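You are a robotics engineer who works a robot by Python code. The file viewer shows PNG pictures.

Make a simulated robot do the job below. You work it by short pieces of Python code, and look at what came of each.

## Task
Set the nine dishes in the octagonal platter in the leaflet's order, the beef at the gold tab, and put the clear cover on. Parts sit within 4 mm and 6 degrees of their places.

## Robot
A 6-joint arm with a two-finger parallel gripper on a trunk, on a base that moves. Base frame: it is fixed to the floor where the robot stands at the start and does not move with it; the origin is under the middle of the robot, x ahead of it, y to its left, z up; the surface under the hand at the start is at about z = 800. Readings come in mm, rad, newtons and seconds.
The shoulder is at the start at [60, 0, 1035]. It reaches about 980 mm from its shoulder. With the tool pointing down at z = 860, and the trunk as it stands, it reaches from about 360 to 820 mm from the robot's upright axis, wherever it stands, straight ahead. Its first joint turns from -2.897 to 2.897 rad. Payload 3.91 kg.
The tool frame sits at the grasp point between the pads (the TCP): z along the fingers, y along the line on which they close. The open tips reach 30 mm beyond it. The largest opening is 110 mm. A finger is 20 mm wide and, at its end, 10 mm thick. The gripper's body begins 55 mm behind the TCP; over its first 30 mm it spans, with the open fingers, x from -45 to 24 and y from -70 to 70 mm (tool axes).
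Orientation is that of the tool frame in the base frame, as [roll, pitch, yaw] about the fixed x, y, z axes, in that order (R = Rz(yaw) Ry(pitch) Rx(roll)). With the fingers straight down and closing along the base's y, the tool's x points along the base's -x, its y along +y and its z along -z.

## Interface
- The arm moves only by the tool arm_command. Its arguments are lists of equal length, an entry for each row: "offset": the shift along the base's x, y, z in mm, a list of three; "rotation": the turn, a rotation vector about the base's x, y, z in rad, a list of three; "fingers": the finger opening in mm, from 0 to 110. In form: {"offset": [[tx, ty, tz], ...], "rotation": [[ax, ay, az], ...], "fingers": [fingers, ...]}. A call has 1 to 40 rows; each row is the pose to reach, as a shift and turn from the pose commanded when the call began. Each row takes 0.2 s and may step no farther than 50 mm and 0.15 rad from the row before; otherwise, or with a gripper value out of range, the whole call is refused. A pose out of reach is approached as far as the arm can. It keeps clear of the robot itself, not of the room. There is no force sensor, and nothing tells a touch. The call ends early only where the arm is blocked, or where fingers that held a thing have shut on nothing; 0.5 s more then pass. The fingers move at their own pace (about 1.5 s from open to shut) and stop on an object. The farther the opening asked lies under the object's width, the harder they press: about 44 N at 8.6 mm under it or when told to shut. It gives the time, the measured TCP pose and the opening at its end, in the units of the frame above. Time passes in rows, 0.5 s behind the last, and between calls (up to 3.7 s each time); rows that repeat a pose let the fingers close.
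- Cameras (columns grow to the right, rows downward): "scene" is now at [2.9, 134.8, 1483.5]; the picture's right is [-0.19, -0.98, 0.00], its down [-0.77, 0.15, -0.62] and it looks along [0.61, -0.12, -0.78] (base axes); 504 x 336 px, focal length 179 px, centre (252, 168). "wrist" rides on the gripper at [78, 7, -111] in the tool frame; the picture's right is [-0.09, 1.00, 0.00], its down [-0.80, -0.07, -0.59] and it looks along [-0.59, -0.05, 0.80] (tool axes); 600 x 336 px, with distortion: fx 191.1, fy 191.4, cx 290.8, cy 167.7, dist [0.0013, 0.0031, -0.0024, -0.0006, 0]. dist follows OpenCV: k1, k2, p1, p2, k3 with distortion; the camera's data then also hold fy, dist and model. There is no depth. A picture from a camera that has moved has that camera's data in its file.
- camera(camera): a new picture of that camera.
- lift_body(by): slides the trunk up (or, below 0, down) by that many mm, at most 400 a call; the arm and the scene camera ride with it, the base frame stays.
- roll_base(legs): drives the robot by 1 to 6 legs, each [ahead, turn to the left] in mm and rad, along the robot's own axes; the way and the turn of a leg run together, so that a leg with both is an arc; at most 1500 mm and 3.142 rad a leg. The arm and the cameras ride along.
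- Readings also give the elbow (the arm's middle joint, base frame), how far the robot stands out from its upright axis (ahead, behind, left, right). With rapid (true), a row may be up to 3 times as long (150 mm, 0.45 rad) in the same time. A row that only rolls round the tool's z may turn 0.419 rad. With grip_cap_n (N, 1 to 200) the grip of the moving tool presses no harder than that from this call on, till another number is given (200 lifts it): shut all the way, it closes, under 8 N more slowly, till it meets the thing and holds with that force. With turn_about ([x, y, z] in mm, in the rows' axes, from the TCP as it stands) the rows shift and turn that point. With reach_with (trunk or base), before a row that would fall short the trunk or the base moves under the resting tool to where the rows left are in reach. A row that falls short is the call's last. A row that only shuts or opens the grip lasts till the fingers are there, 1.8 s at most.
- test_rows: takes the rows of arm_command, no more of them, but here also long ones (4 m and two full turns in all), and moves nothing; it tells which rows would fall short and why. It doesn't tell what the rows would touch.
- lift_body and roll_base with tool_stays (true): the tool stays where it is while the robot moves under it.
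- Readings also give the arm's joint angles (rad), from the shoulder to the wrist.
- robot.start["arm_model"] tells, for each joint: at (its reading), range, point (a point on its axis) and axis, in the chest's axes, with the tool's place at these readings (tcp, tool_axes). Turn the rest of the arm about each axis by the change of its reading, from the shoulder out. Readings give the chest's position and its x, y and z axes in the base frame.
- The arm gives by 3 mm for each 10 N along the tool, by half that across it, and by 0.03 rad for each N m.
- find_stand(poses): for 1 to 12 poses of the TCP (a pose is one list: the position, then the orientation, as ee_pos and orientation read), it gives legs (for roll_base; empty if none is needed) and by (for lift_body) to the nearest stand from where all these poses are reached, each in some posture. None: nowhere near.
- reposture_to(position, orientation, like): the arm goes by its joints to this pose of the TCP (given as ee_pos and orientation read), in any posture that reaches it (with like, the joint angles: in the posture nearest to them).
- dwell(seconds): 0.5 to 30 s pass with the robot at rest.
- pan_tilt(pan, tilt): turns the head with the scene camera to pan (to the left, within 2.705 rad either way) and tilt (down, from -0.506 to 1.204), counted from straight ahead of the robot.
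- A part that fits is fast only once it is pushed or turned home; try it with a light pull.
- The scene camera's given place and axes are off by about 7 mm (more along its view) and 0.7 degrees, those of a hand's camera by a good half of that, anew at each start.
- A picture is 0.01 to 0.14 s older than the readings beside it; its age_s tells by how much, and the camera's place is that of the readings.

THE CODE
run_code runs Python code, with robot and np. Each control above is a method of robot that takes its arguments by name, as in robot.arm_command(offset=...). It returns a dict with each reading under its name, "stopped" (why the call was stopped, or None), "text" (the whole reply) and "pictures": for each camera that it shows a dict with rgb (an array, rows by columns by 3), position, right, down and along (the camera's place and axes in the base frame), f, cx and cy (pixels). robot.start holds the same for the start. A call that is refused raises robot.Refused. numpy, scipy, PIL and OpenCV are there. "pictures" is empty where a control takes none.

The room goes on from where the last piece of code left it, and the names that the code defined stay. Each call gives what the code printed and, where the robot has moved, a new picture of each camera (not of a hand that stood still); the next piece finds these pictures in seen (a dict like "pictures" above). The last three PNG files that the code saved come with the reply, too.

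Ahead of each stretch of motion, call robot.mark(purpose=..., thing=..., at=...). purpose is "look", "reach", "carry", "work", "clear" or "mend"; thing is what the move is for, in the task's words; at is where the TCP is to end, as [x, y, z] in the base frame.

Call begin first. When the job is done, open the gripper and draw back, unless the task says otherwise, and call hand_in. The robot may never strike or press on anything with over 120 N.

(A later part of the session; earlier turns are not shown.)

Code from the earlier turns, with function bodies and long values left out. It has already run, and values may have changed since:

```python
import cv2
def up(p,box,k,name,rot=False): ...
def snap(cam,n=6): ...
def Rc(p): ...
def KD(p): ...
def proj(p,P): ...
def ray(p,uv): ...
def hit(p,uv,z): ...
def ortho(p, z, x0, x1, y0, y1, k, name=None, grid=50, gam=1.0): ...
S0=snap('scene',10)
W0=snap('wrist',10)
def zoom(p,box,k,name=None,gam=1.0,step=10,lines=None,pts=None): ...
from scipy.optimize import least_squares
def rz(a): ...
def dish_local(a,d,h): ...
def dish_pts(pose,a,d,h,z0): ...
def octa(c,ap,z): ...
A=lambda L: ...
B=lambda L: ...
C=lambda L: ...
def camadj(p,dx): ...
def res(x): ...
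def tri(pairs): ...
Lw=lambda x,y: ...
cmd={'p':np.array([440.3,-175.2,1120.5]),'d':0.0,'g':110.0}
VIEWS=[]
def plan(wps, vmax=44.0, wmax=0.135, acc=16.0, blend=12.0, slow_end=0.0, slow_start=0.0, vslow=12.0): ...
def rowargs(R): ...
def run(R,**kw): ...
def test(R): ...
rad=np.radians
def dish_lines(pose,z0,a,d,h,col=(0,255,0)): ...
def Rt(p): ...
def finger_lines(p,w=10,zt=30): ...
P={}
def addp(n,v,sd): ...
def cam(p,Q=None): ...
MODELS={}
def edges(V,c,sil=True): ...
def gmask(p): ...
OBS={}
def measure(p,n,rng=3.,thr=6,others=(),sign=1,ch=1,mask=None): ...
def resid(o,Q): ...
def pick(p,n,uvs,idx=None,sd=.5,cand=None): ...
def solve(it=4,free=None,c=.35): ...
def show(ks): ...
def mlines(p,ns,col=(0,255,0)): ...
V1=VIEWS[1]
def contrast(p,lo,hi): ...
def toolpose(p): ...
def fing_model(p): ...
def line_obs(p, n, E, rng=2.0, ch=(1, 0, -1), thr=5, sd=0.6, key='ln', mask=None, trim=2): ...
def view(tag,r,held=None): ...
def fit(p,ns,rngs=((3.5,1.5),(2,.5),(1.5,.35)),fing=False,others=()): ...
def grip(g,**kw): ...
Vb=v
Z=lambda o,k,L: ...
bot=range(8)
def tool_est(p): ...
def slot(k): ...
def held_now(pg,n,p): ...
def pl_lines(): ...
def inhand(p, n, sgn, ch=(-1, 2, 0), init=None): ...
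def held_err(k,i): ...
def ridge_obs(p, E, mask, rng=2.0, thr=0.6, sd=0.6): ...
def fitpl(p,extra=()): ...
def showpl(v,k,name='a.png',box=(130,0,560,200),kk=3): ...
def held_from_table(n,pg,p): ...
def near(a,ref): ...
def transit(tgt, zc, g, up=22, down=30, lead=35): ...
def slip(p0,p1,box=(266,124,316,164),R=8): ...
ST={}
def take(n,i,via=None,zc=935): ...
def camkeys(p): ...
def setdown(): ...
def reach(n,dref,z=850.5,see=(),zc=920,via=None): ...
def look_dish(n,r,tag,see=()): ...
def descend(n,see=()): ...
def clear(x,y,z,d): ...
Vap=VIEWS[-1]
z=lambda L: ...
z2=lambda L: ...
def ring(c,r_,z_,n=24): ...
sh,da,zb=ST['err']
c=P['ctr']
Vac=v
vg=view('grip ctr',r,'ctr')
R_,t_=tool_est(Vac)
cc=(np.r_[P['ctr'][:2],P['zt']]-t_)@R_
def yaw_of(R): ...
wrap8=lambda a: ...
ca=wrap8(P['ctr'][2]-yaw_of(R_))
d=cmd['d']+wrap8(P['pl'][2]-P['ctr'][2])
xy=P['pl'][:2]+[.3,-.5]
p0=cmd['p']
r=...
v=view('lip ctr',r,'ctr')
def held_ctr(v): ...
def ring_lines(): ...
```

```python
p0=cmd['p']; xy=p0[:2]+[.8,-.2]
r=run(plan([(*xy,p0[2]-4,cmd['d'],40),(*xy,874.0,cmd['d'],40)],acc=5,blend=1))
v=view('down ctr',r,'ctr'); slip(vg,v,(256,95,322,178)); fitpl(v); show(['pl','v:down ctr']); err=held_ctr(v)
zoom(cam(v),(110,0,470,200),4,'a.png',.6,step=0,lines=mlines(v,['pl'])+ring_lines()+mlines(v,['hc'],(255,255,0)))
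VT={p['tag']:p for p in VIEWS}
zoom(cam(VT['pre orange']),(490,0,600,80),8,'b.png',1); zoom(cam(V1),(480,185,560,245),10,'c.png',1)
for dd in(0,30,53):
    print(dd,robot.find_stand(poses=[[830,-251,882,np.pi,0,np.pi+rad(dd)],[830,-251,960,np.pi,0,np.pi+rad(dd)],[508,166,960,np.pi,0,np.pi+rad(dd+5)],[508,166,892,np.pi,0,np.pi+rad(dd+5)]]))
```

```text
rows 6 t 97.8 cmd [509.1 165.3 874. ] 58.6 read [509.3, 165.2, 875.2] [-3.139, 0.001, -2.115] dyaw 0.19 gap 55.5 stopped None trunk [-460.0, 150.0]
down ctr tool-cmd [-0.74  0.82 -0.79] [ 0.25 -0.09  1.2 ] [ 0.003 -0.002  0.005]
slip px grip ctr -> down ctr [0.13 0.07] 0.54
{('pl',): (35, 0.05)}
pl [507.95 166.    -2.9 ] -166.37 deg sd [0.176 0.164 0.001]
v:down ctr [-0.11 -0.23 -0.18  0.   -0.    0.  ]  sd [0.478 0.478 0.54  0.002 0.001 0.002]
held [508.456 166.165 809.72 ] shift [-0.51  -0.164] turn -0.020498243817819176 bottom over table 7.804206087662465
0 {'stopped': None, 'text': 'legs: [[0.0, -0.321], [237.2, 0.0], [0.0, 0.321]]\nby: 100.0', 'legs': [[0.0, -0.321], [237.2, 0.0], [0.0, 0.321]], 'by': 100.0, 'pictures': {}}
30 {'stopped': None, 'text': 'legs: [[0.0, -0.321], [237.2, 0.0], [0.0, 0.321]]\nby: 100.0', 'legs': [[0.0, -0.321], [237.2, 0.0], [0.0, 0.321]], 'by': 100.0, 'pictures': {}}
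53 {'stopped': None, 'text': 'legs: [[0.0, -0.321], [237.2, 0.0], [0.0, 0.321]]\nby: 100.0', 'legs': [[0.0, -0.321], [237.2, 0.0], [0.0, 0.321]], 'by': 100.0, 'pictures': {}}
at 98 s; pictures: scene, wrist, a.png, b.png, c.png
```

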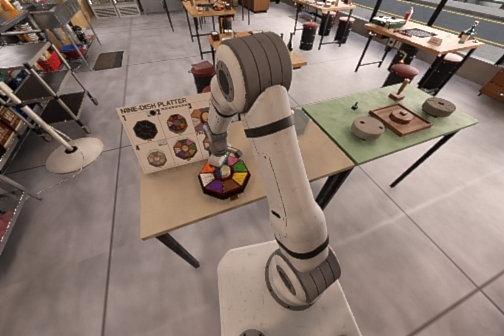

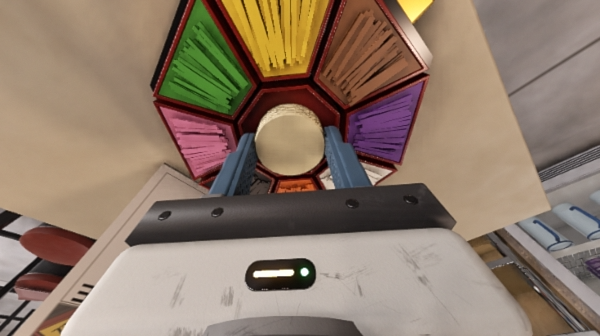

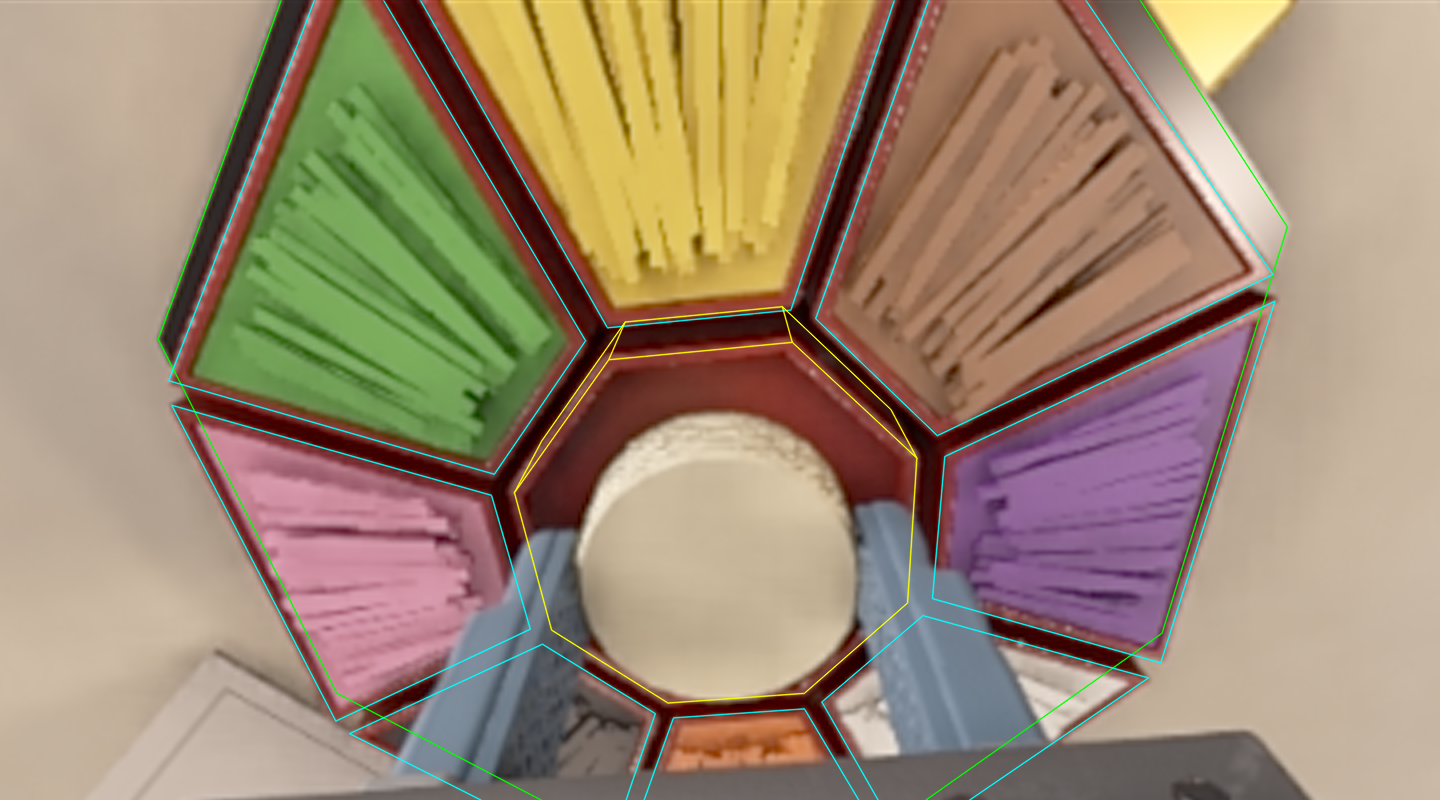

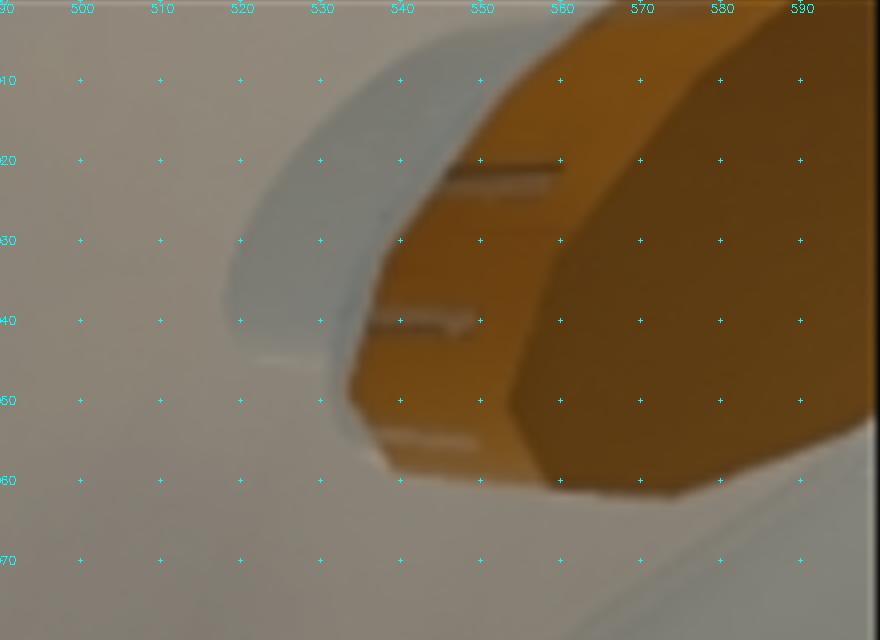

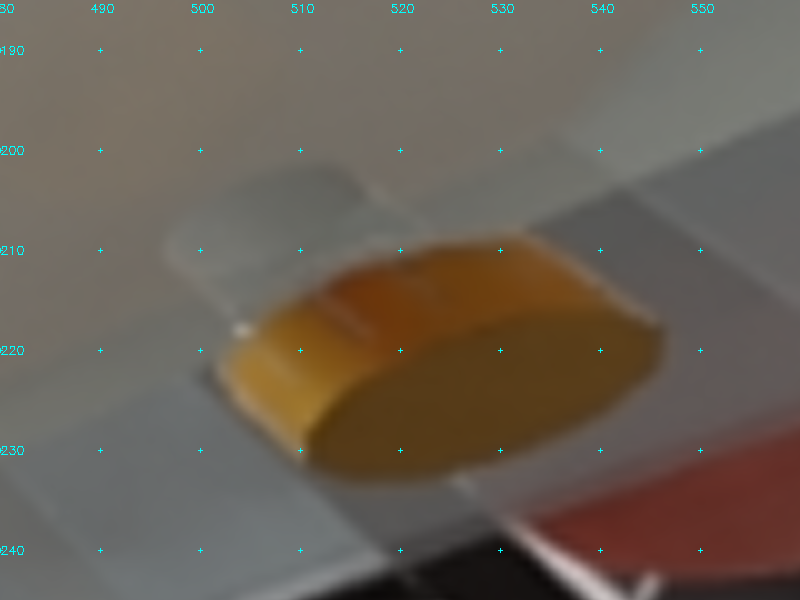

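```python
po=VT['pre orange']
topk=[(po,Z((490,0),8,[(697,75),(557,255),(508,400),(548,488),(678,498)])),(V1,Z((480,185),10,[(305,450),(380,484),(663,335),(570,310),(440,335),(540,452)]))]
botk=[(po,Z((490,0),8,[(520,78),(385,255),(348,390),(392,470)])),(V1,Z((480,185),10,[(218,372),(500,230),(350,265)]))]
def rr(L,x,z): return np.concatenate([np.linalg.norm(hit(cam(p),uv,z)[:,:2]-x[:2],axis=1)-x[2] for p,uv in L])
f=least_squares(lambda x:np.r_[rr(topk,x,x[3]),rr(botk,x,x[4]),(x[:2]-P['cov'][:2])/3],[830,-251,18,880,868]); print('knob',f.x,f.fun.round(1)); KN=f.x
print('table edge',hit(cam(W0),[(180,88.5),(234,70),(385,23)],802),hit(cam(S0),[(140.5,238.5)],802))
print('chest corner',tri([(cam(S0),(218,249)),(cam(Vb),(115,221))]))
print('base front at z=200/300',hit(cam(Vb),[(182,2),(215,131),(130,121)],200),hit(cam(Vb),[(182,2),(215,131),(130,121)],300))
print('left leg foot',hit(cam(S0),[(196,265)],0))
S2=snap('scene',6); S2['tag']='S2'; zoom(S2,(100,150,420,336),4,'a.png',1,step=20); zoom(Vb,(0,0,300,336),3,'b.png',1,step=20); zoom(VT['at white'],(250,0,600,150),3,'c.png',1,step=20)
for x_,z_ in((730,885),(730,930),(730,960),(710,930),(710,960),(690,960)): print(x_,z_,test([(600,-100,950,0,60),(x_,-251,z_,0,60)])[:120])
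```

```text
knob [ 834.731 -250.425   17.615  875.237  864.11 ] [ 0.  -0.1 -0.   0.2  0.2 -0.5 -0.5 -0.3 -0.4  0.9  0.7 -0.7 -0.5 -0.3  0.   0.3  0.7  0.2  1.5  0.2]
table edge [[ 450.3   -412.253  802.   ]
 [ 425.861 -287.573  802.   ]
 [ 377.388    2.77   802.   ]] [[283.87  499.505 802.   ]]
chest corner (array([236.655, 144.828, 891.733]), [array([ 16.9, -25.5]), array([-155. ,  -92.3])])
base front at z=200/300 [[  76.406  228.039  200.   ]
 [ 136.633 -210.009  200.   ]
 [-229.184 -216.163  200.   ]] [[ 120.046  227.674  300.   ]
 [ 172.738 -155.577  300.   ]
 [-147.317 -160.961  300.   ]]
left leg foot [[338.926 489.613   0.   ]]
730 885 every row is in reach
730 930 every row is in reach
730 960 every row is in reach
710 930 every row is in reach
710 960 every row is in reach
690 960 every row is in reach
at 98 s; pictures: scene, wrist, a.png, b.png, c.png
```

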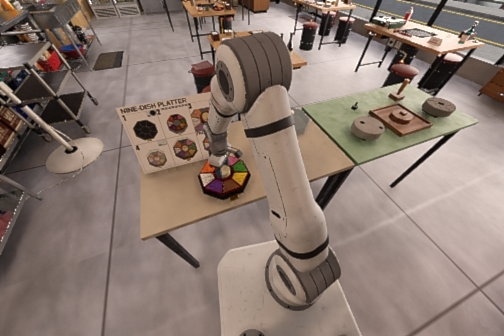

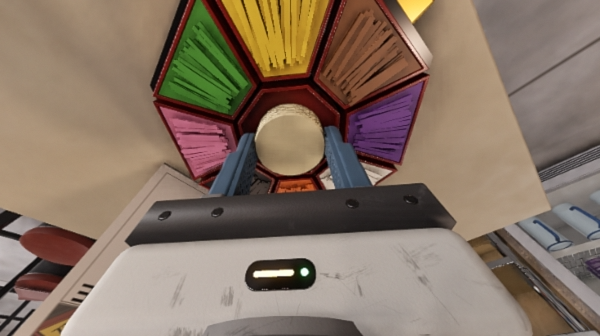

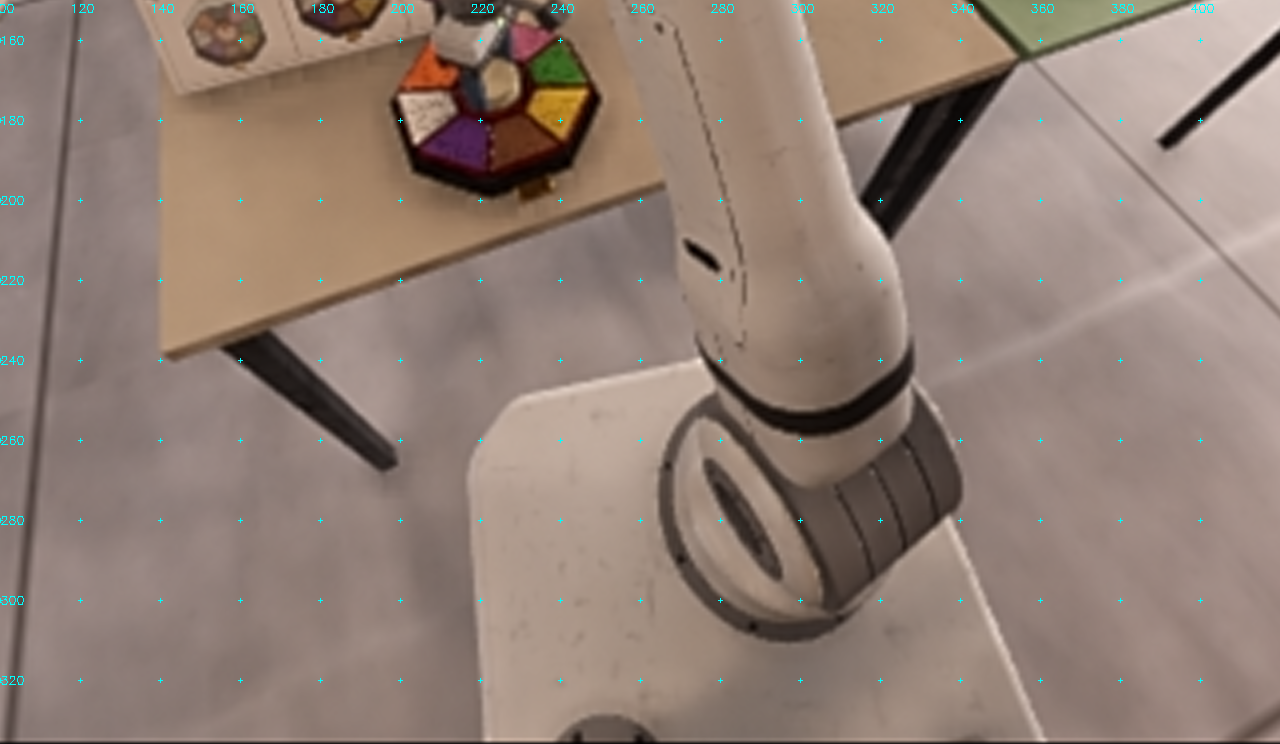

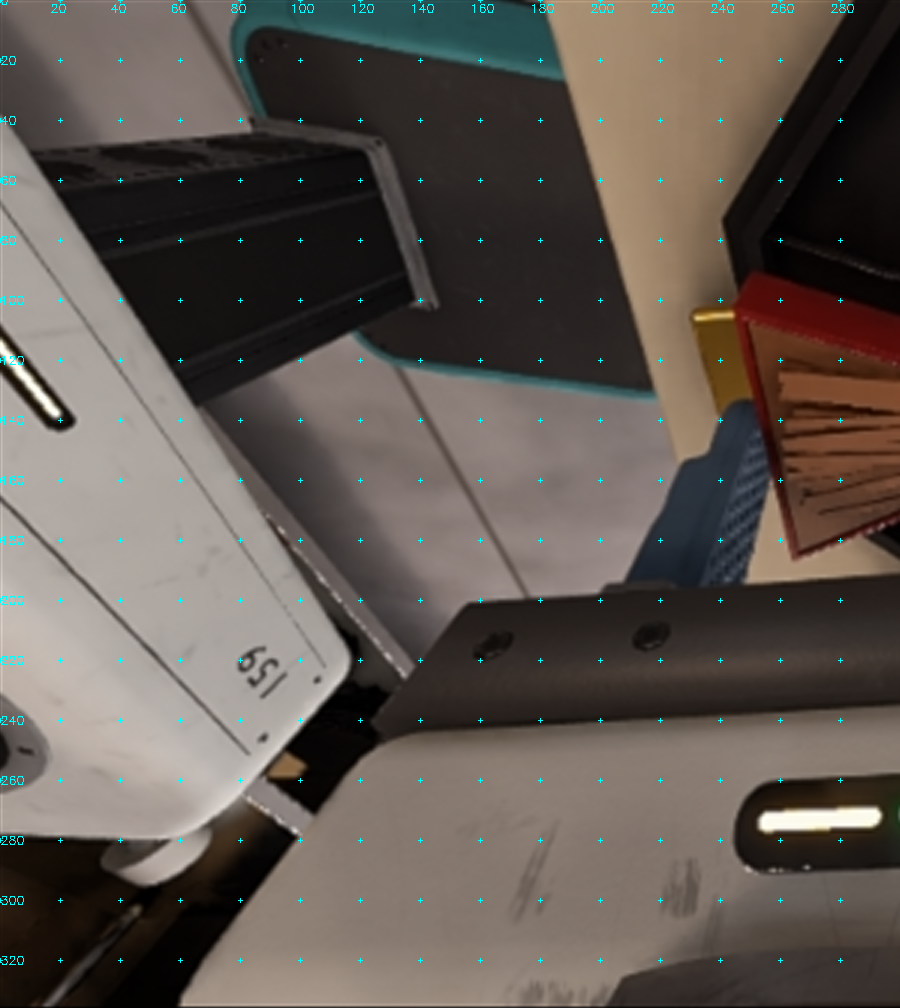

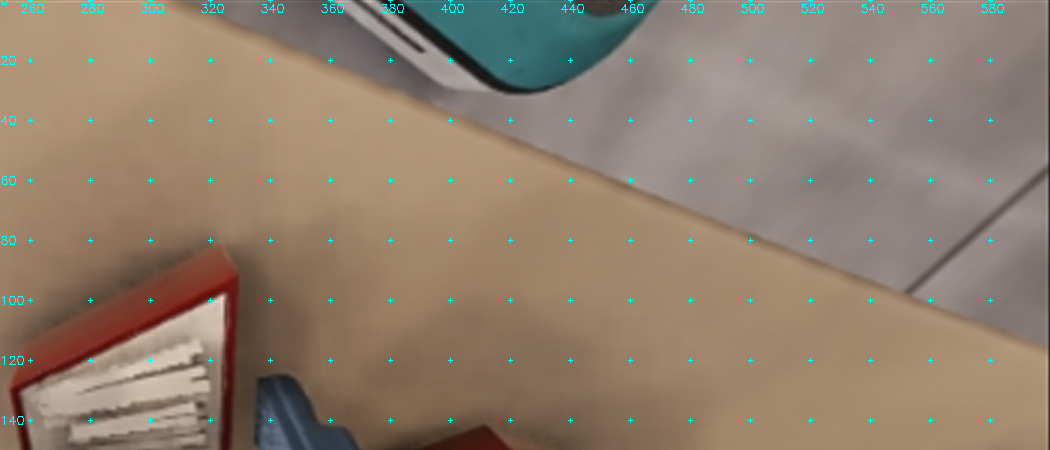

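```python
vd=VIEWS[-1]
robot.mark(purpose='clear',thing='centre dish',at=[509,165,910])
r=grip(66); vr=view('free ctr',r,'ctr'); slip(vd,vr,(256,95,322,178)); slip(vd,vr,(180,30,260,110))
robot.mark(purpose='reach',thing='clear cover',at=[831,-251,884])
p0=cmd['p']; d=rad(53.7)
r=run(plan([(p0[0],p0[1],p0[2]+32,cmd['d'],66),(p0[0]+15,p0[1]-35,940,cmd['d'],66),(725,-251,940,d,62)]))
r=robot.roll_base(legs=[[105,0]]); print(r['text'])
```

```text
rows 1 t 98.5 cmd [509.1 165.3 874. ] 58.6 read [509.5, 165.1, 874.8] [-3.141, 0.003, -2.115] dyaw 0.19 gap 65.9 stopped None trunk [-460.0, 150.0]
free ctr tool-cmd [-0.62  0.74 -1.06] [ 0.45 -0.19  0.8 ] [ 0.004 -0.001  0.005]
slip px down ctr -> free ctr [0.01 0.04] 0.98
slip px down ctr -> free ctr [0.01 0.05] 0.98
rows 15 t 102.0 cmd [ 725. -251.  940.] 53.7 read [724.7, -251.4, 939.7] [3.14, 0.0, -2.202] dyaw 0.13 gap 63.0 stopped None trunk [-460.0, 150.0]
time_s: 103.6
ee_pos: [830.5, -250.4, 940.0]
orientation: [3.14, 0.0, -2.202]
finger_gap: 63.0
joint angles: [0.361, 0.96, 0.0, 0.951, 0.0, 1.232, -1.3]
elbow: [491.6, -125.3, 1233.9]
trunk travel left (down, up): [-460.0, 150.0]
robot x, y, heading: [104.6, 2.3, 0.002]
stands out: [785.0, 260.0, 263.0, 336.0]
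chest position: [106.2, 0.2, 1034.9]
chest axes: [[1.0, 0.0002, -0.0006], [-0.0002, 1.0, 0.0], [0.0006, 0.0, 1.0]]
head pan, tilt: [-0.19, 0.897]
at 104 s; pictures: scene, wrist
```

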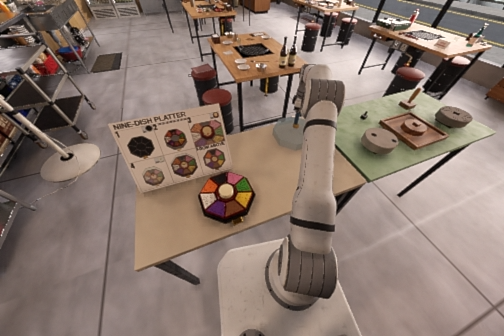

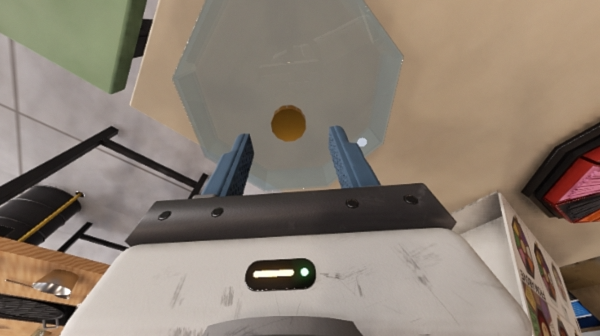

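```python
cmd['p']=cmd['p']+[106,.5,0]
v=view('pre cov',r); Vpc=v
def enh(p,sig=6,g=4):
    q=dict(cam(p)); a=p['rgbf']; b=cv2.GaussianBlur(a,(0,0),sig); q['rgbf']=np.clip(b+g*(a-b),0,255).astype(np.float32); return q
zoom(enh(v),(160,0,420,200),6,'a.png',1); zoom(cam(v),(160,0,600,240),4,'b.png',1,step=0,lines=mlines(v,['cov','pl'])+ring_lines())
zoom(enh(VT['pre orange']),(330,0,600,185),5,'c.png',1)
```

```text
pre cov tool-cmd [-1.01 -0.23 -1.45] [-0.5  0.1  0. ] [0.002 0.003 0.   ]
at 104 s; pictures: a.png, b.png, c.png
```

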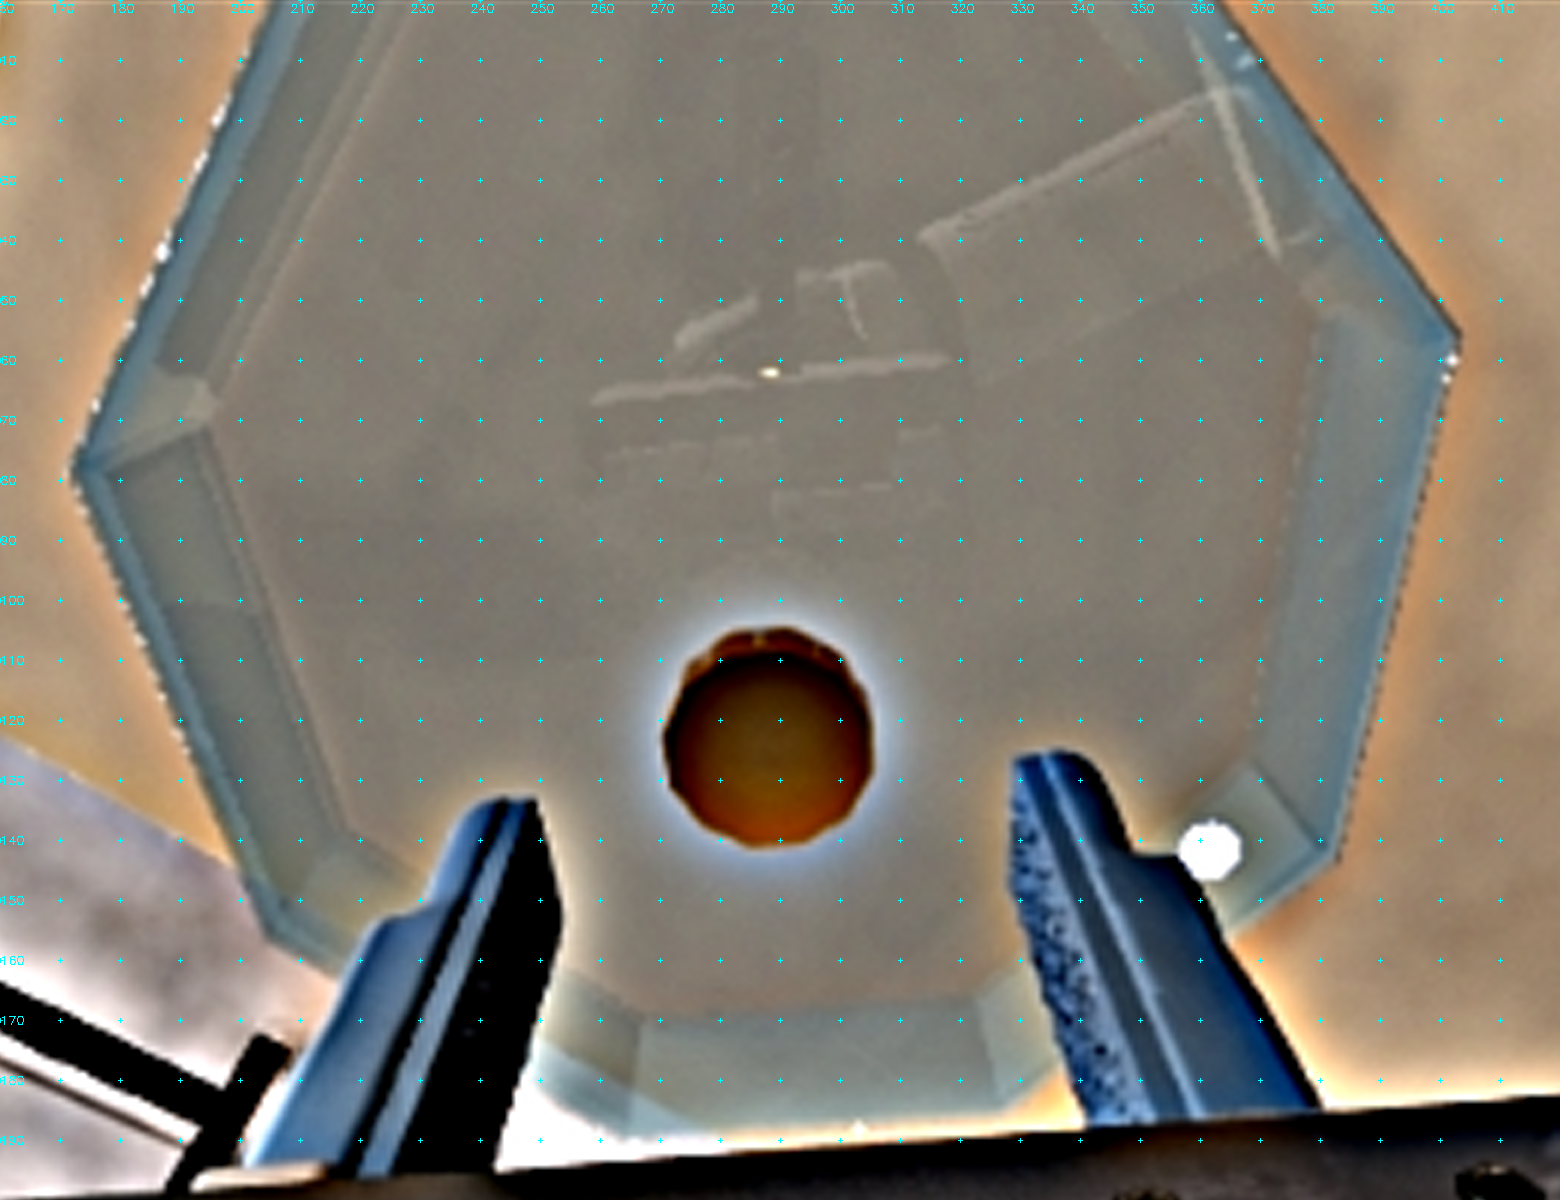

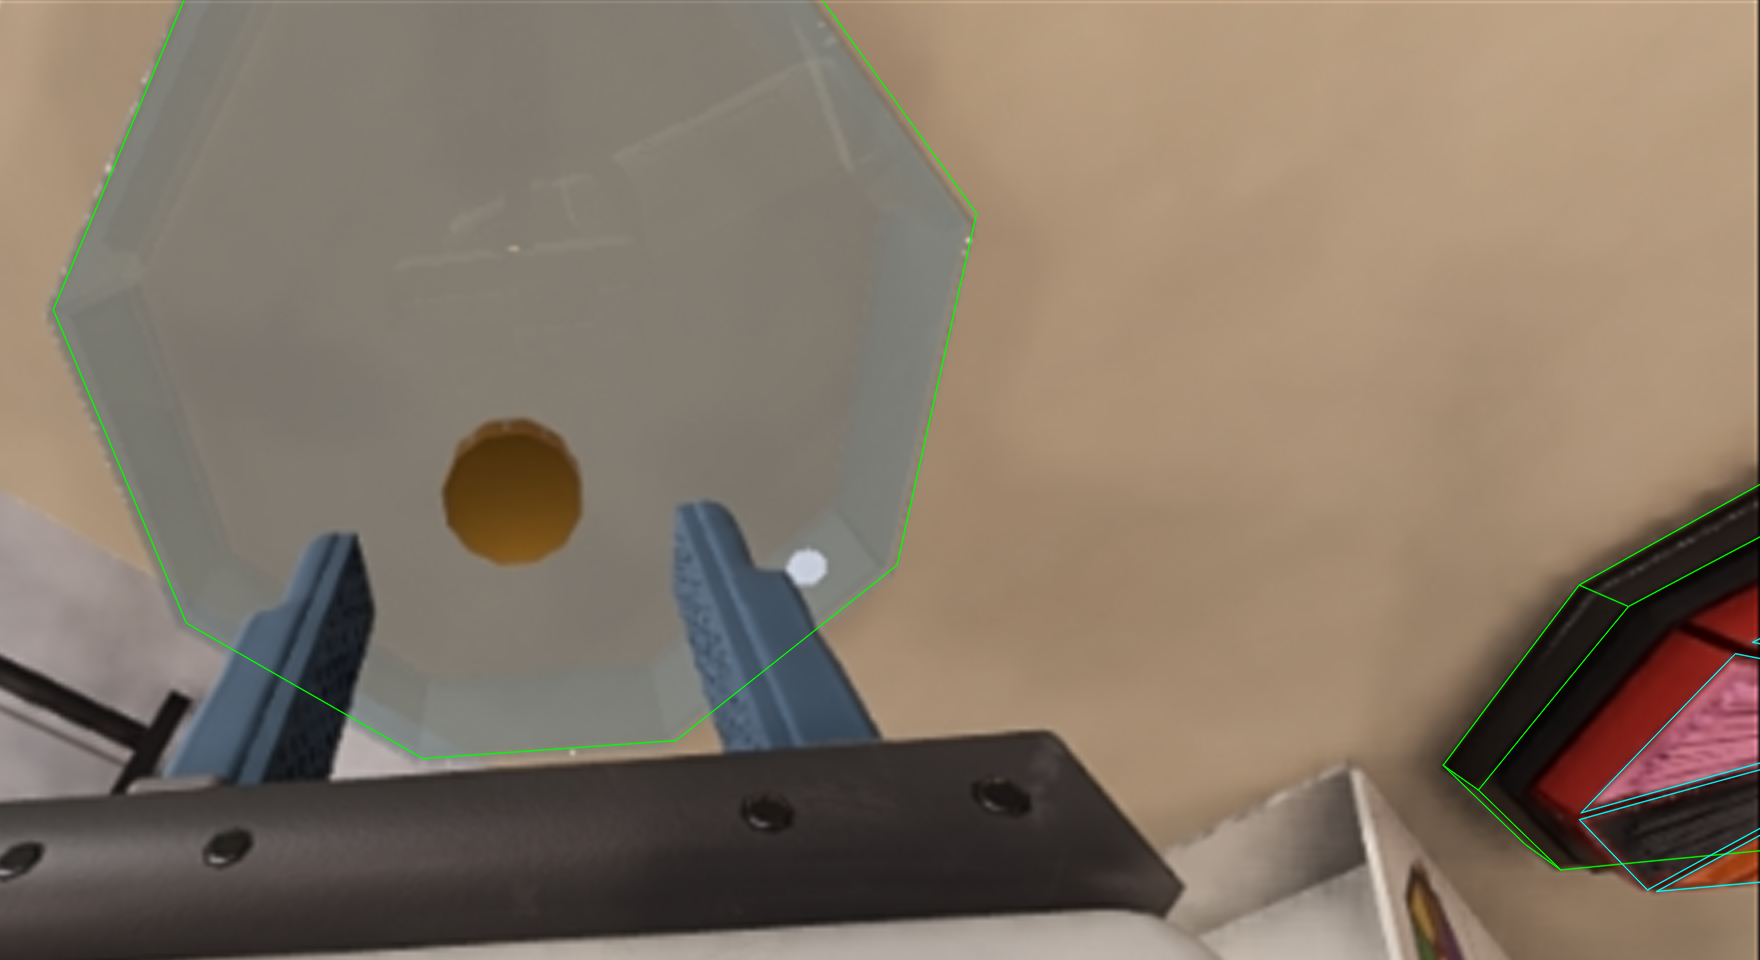

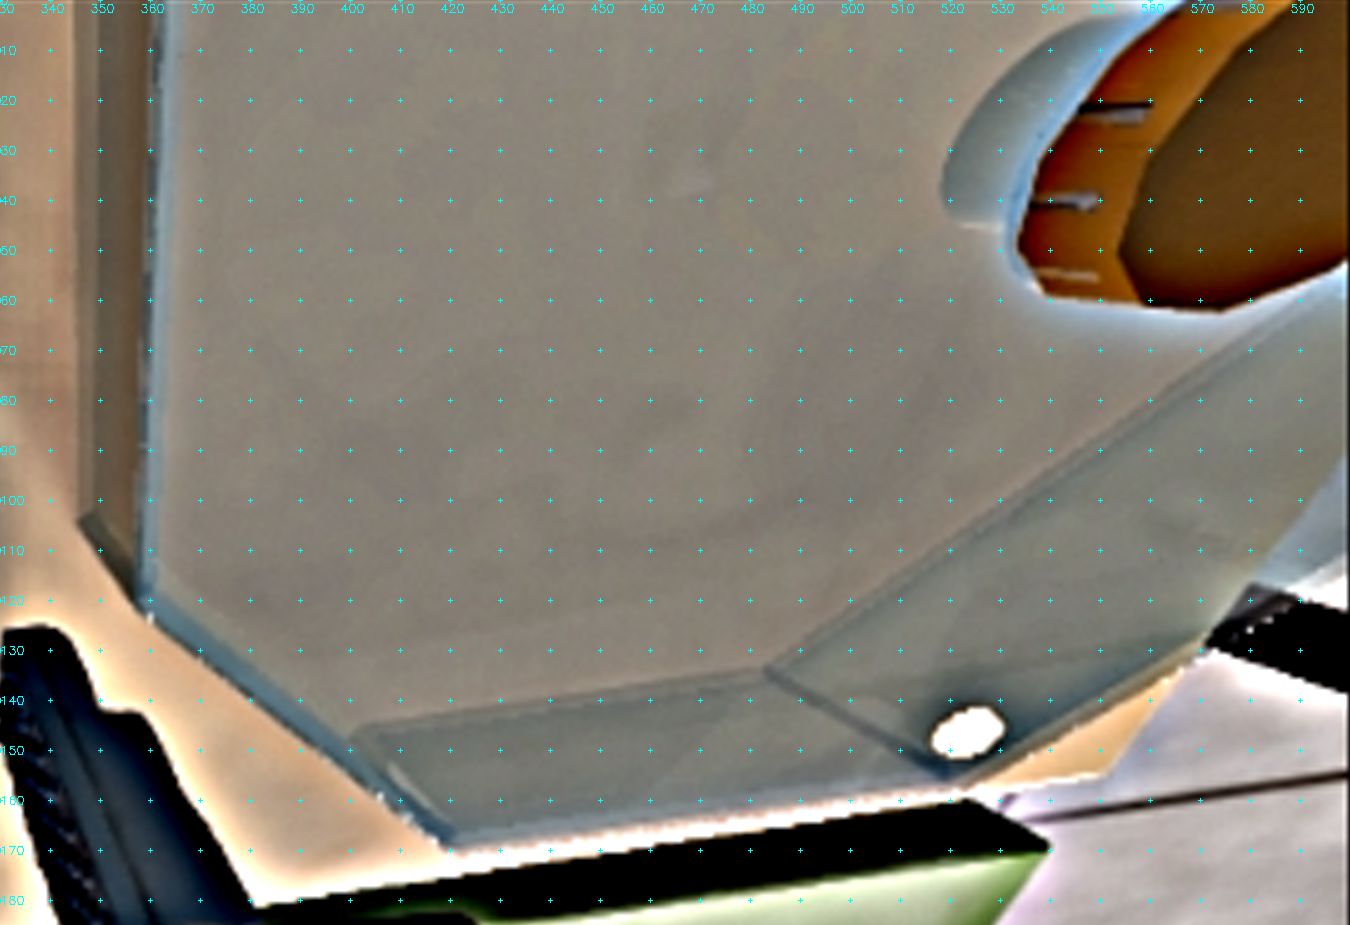

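```python
addp('covi',[108],[5]); MODELS['covin']=(['cov','covi','covd','zt'],lambda Q:np.r_[octa(Q['cov'],Q['covi'][0],Q['zt'][0]),octa(Q['cov'],Q['covi'][0],Q['zt'][0]+Q['covd'][1]-2.5)])
pick(Vpc,'covin',Z((160,0),6,[(215,400),(350,830),(640,1012),(975,990),(1250,760),(1318,310)]),cand=bot,sd=1.2); pick(po,'covin',Z((330,0),5,[(355,728),(765,667)]),cand=bot,sd=1.2)
for rng,c in((3,1.5),(2,.6),(1.5,.4)):
    for p in(Vpc,po,V1,VT['at orange'],VT['at beef'],Vap): measure(p,'cov',rng,thr=5,ch=0,others=['orange'] if p is not Vpc and p is not Vap else ())
    solve(2,c=c)
fitpl(Vpc); show(['cov','covd','covi','zt','pl','pld','lipd','v:pre cov']); print({k[:3]:(len(o['i']),round(float(np.median(np.abs(resid(o,P)))),2)) for k,o in OBS.items() if k[1] in('cov','covin')})
tk=topk+[(Vpc,Z((160,0),6,[(662,740),(875,745),(760,850),(700,825),(845,820)]))]; bk=botk+[(Vpc,Z((160,0),6,[(765,627)]))]
f=least_squares(lambda x:np.r_[rr(tk,x,x[3]),rr(bk,x,x[4])],[830,-251,18,880,868]); print('knob',f.x,f.fun.round(1)); KN=f.x
R_,t_=tool_est(Vpc); print('tool',t_,np.degrees(yaw_of(R_)))
sh=P['cov'][:2]-t_[:2]; print(sh); assert np.linalg.norm(sh)<4 and np.linalg.norm(KN[:2]-P['cov'][:2])<2.5
r=run(plan([(*(cmd['p'][:2]+sh),885.5,cmd['d'],52)],acc=9))
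v=view('at cov',r); Vatc=v
for rng,c in((3,1.5),(2,.6),(1.5,.4)): measure(v,'cov',rng,thr=5,ch=0); solve(2,c=c)
R_,t_=tool_est(v); print('cover in tool',(np.r_[P['cov'][:2],P['zt']]-t_)@R_,'knob',(np.r_[P['cov'][:2],870]-t_)@R_); show(['cov','covd','v:at cov'])
zoom(cam(v),(100,0,480,220),4,'a.png',1,step=0,lines=mlines(v,['cov']))
```

```text
{('covin', 'pts'): (6, 0.6), ('cov',): (120, 0.13), ('pl',): (47, 0.06)}
cov [ 831.2  -250.33    0.15] 8.38 deg sd [0.445 0.282 0.002]
covd [111.19  46.63]  sd [0.298 0.343]
covi [107.54]  sd [0.63]
zt [801.61]  sd [0.742]
pl [507.94 166.02  -2.9 ] -166.38 deg sd [0.173 0.162 0.001]
pld [113.55  15.56]  sd [0.148 0.318]
lipd [106.8  102.36  23.2 ]  sd [0.222 0.225 0.315]
v:pre cov [ 0.47 -0.39  0.03  0.    0.   -0.  ]  sd [0.417 0.433 0.339 0.001 0.001 0.001]
{('pre beef', 'cov', 'pts'): (2, 1.16), ('at beef', 'cov', 'pts'): (1, 1.28), ('at yellow', 'cov', 'pts'): (2, 0.86), ('start', 'cov', 'pts'): (2, 0.26), ('S1', 'cov', 'pts'): (4, 0.61), ('pre cov', 'covin', 'pts'): (6, 0.6), ('pre orange', 'covin', 'pts'): (2, 0.55), ('pre cov', 'cov'): (120, 0.13), ('pre orange', 'cov'): (136, 0.32), ('pre beef', 'cov'): (65, 0.21), ('at beef', 'cov'): (70, 0.42)}
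knob [ 832.098 -250.73    17.44   876.901  865.848] [ 0.2  0.1  0.   0.1 -0.1 -0.1 -0.1 -0.6 -0.6  1.   0.8 -0.4  0.3  0.1 -0.4  0.3 -0.7 -0.4 -0.4 -0.1  0.6  0.4  0.2 -0.3]
tool [ 829.365 -250.682  938.235] 53.73489633578361
[1.834 0.349]
rows 5 t 105.1 cmd [ 832.8 -250.2  885.5] 53.7 read [832.2, -251.0, 884.9] [3.14, 0.0, -2.202] dyaw 0.13 gap 52.3 stopped None trunk [-460.0, 150.0]
at cov tool-cmd [-0.68  1.13 -1.71] [-0.63 -0.85 -0.6 ] [0.003 0.002 0.002]
cover in tool [ 0.039 -0.549 82.569] knob [ 0.068 -0.218 14.157]
cov [ 831.26 -250.14    0.15] 8.39 deg sd [0.397 0.263 0.001]
covd [111.13  46.68]  sd [0.281 0.336]
v:at cov [-0.13 -0.62 -1.11  0.    0.    0.  ]  sd [0.397 0.367 0.266 0.001 0.001 0.001]
at 105 s; pictures: scene, wrist, a.png
```

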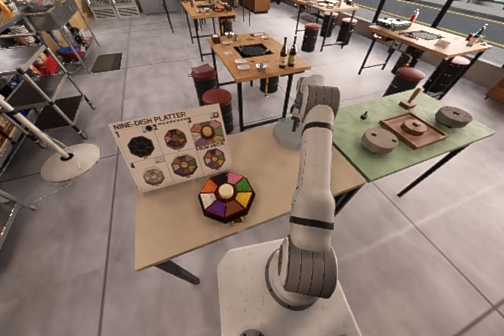

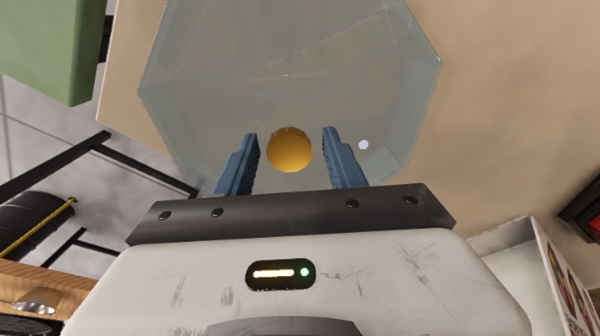

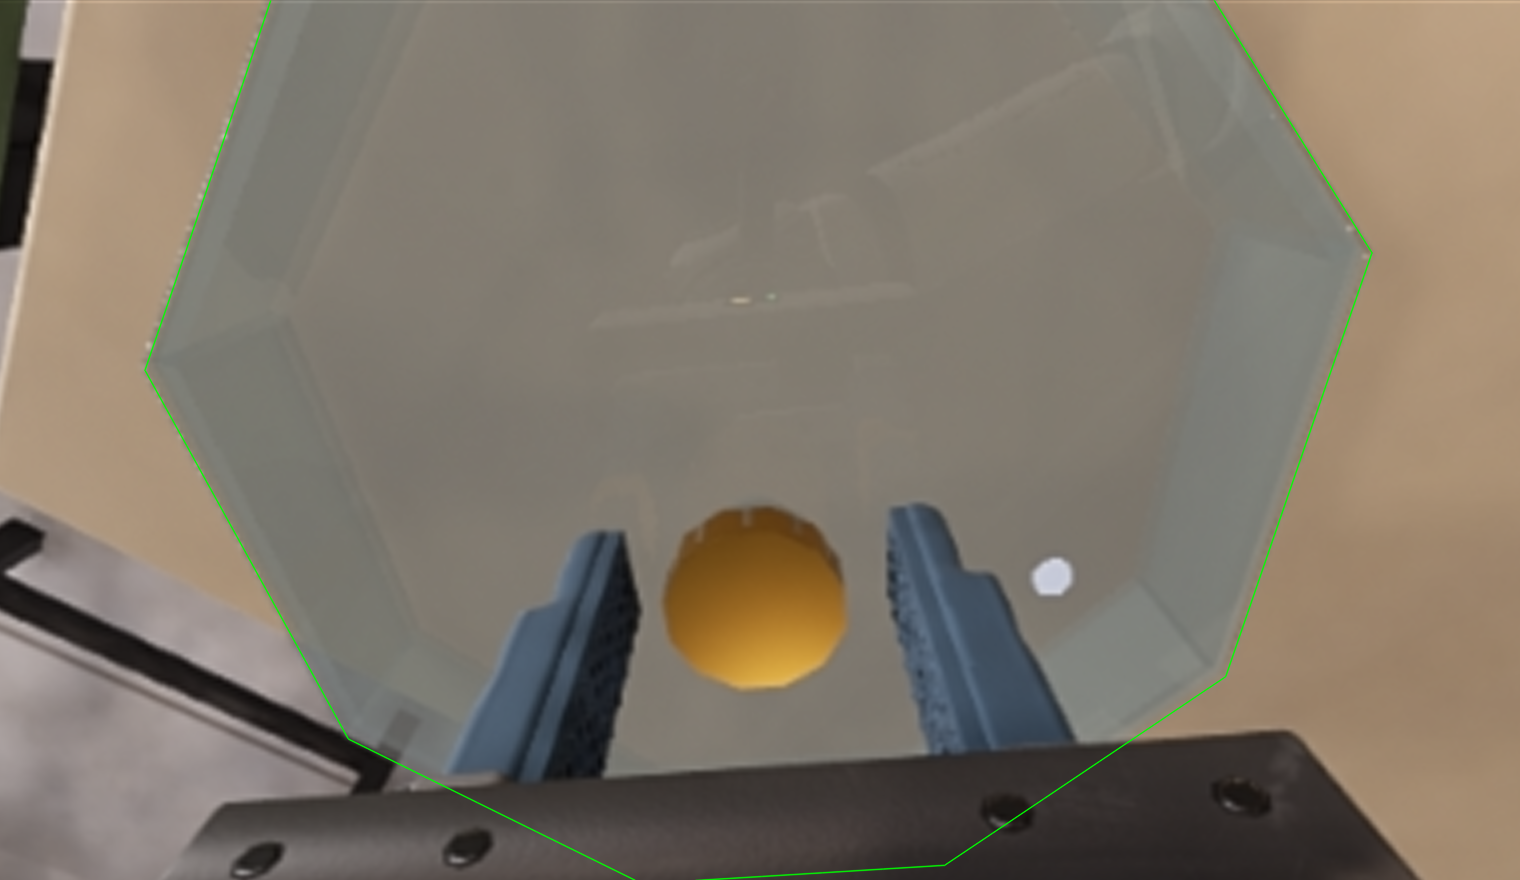

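```python
r=grip(15,grip_cap_n=40); assert 28<r['finger_gap']<38
vgc=view('grip cov',r)
d=cmd['d']+wrap8(P['pl'][2]-P['cov'][2]); p0=cmd['p']; xy=P['pl'][:2]+[1.,-.3]
rows=plan([(p0[0],p0[1],p0[2]+32,cmd['d'],15),(p0[0]-55,p0[1]+45,958,cmd['d'],15),(565,-5,960,d,15),(xy[0]+6,xy[1]-20,960,d,15),(*xy,957,d,15),(*xy,934,d,15)],vmax=38,acc=10,slow_start=8,slow_end=14,blend=10)
t=test(rows); print(t); assert 'every row' in t
robot.mark(purpose='carry',thing='clear cover',at=[float(xy[0]),float(xy[1]),899])
r=run(rows)
v=view('over cov',r); Voc=v
zoom(cam(v),(100,0,480,220),4,'a.png',.8,step=0,lines=mlines(v,['pl'])+ring_lines()); zoom(enh(vgc),(120,0,460,200),4,'b.png',1); zoom(enh(v,g=2.5),(120,0,460,200),4,'c.png',1)
```

```text
rows 1 t 105.9 cmd [ 832.8 -250.2  885.5] 53.7 read [831.5, -251.2, 884.5] [3.14, 0.0, -2.202] dyaw 0.13 gap 32.9 stopped None trunk [-460.0, 150.0]
grip cov tool-cmd [-1.74  0.95 -0.83] [-1.33 -1.05 -1.  ] [0.003 0.002 0.002]
every row is in reach
rows 20 t 110.4 cmd [508.9 165.7 934. ] 58.9 read [508.5, 165.9, 934.4] [3.136, -0.003, -2.112] dyaw 0.05 gap 32.6 stopped None trunk [-460.0, 150.0]
over cov tool-cmd [-2.27  1.34  0.68] [-0.39  0.16  0.4 ] [0.001 0.004 0.002]
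at 110 s; pictures: scene, wrist, a.png, b.png, c.png
```

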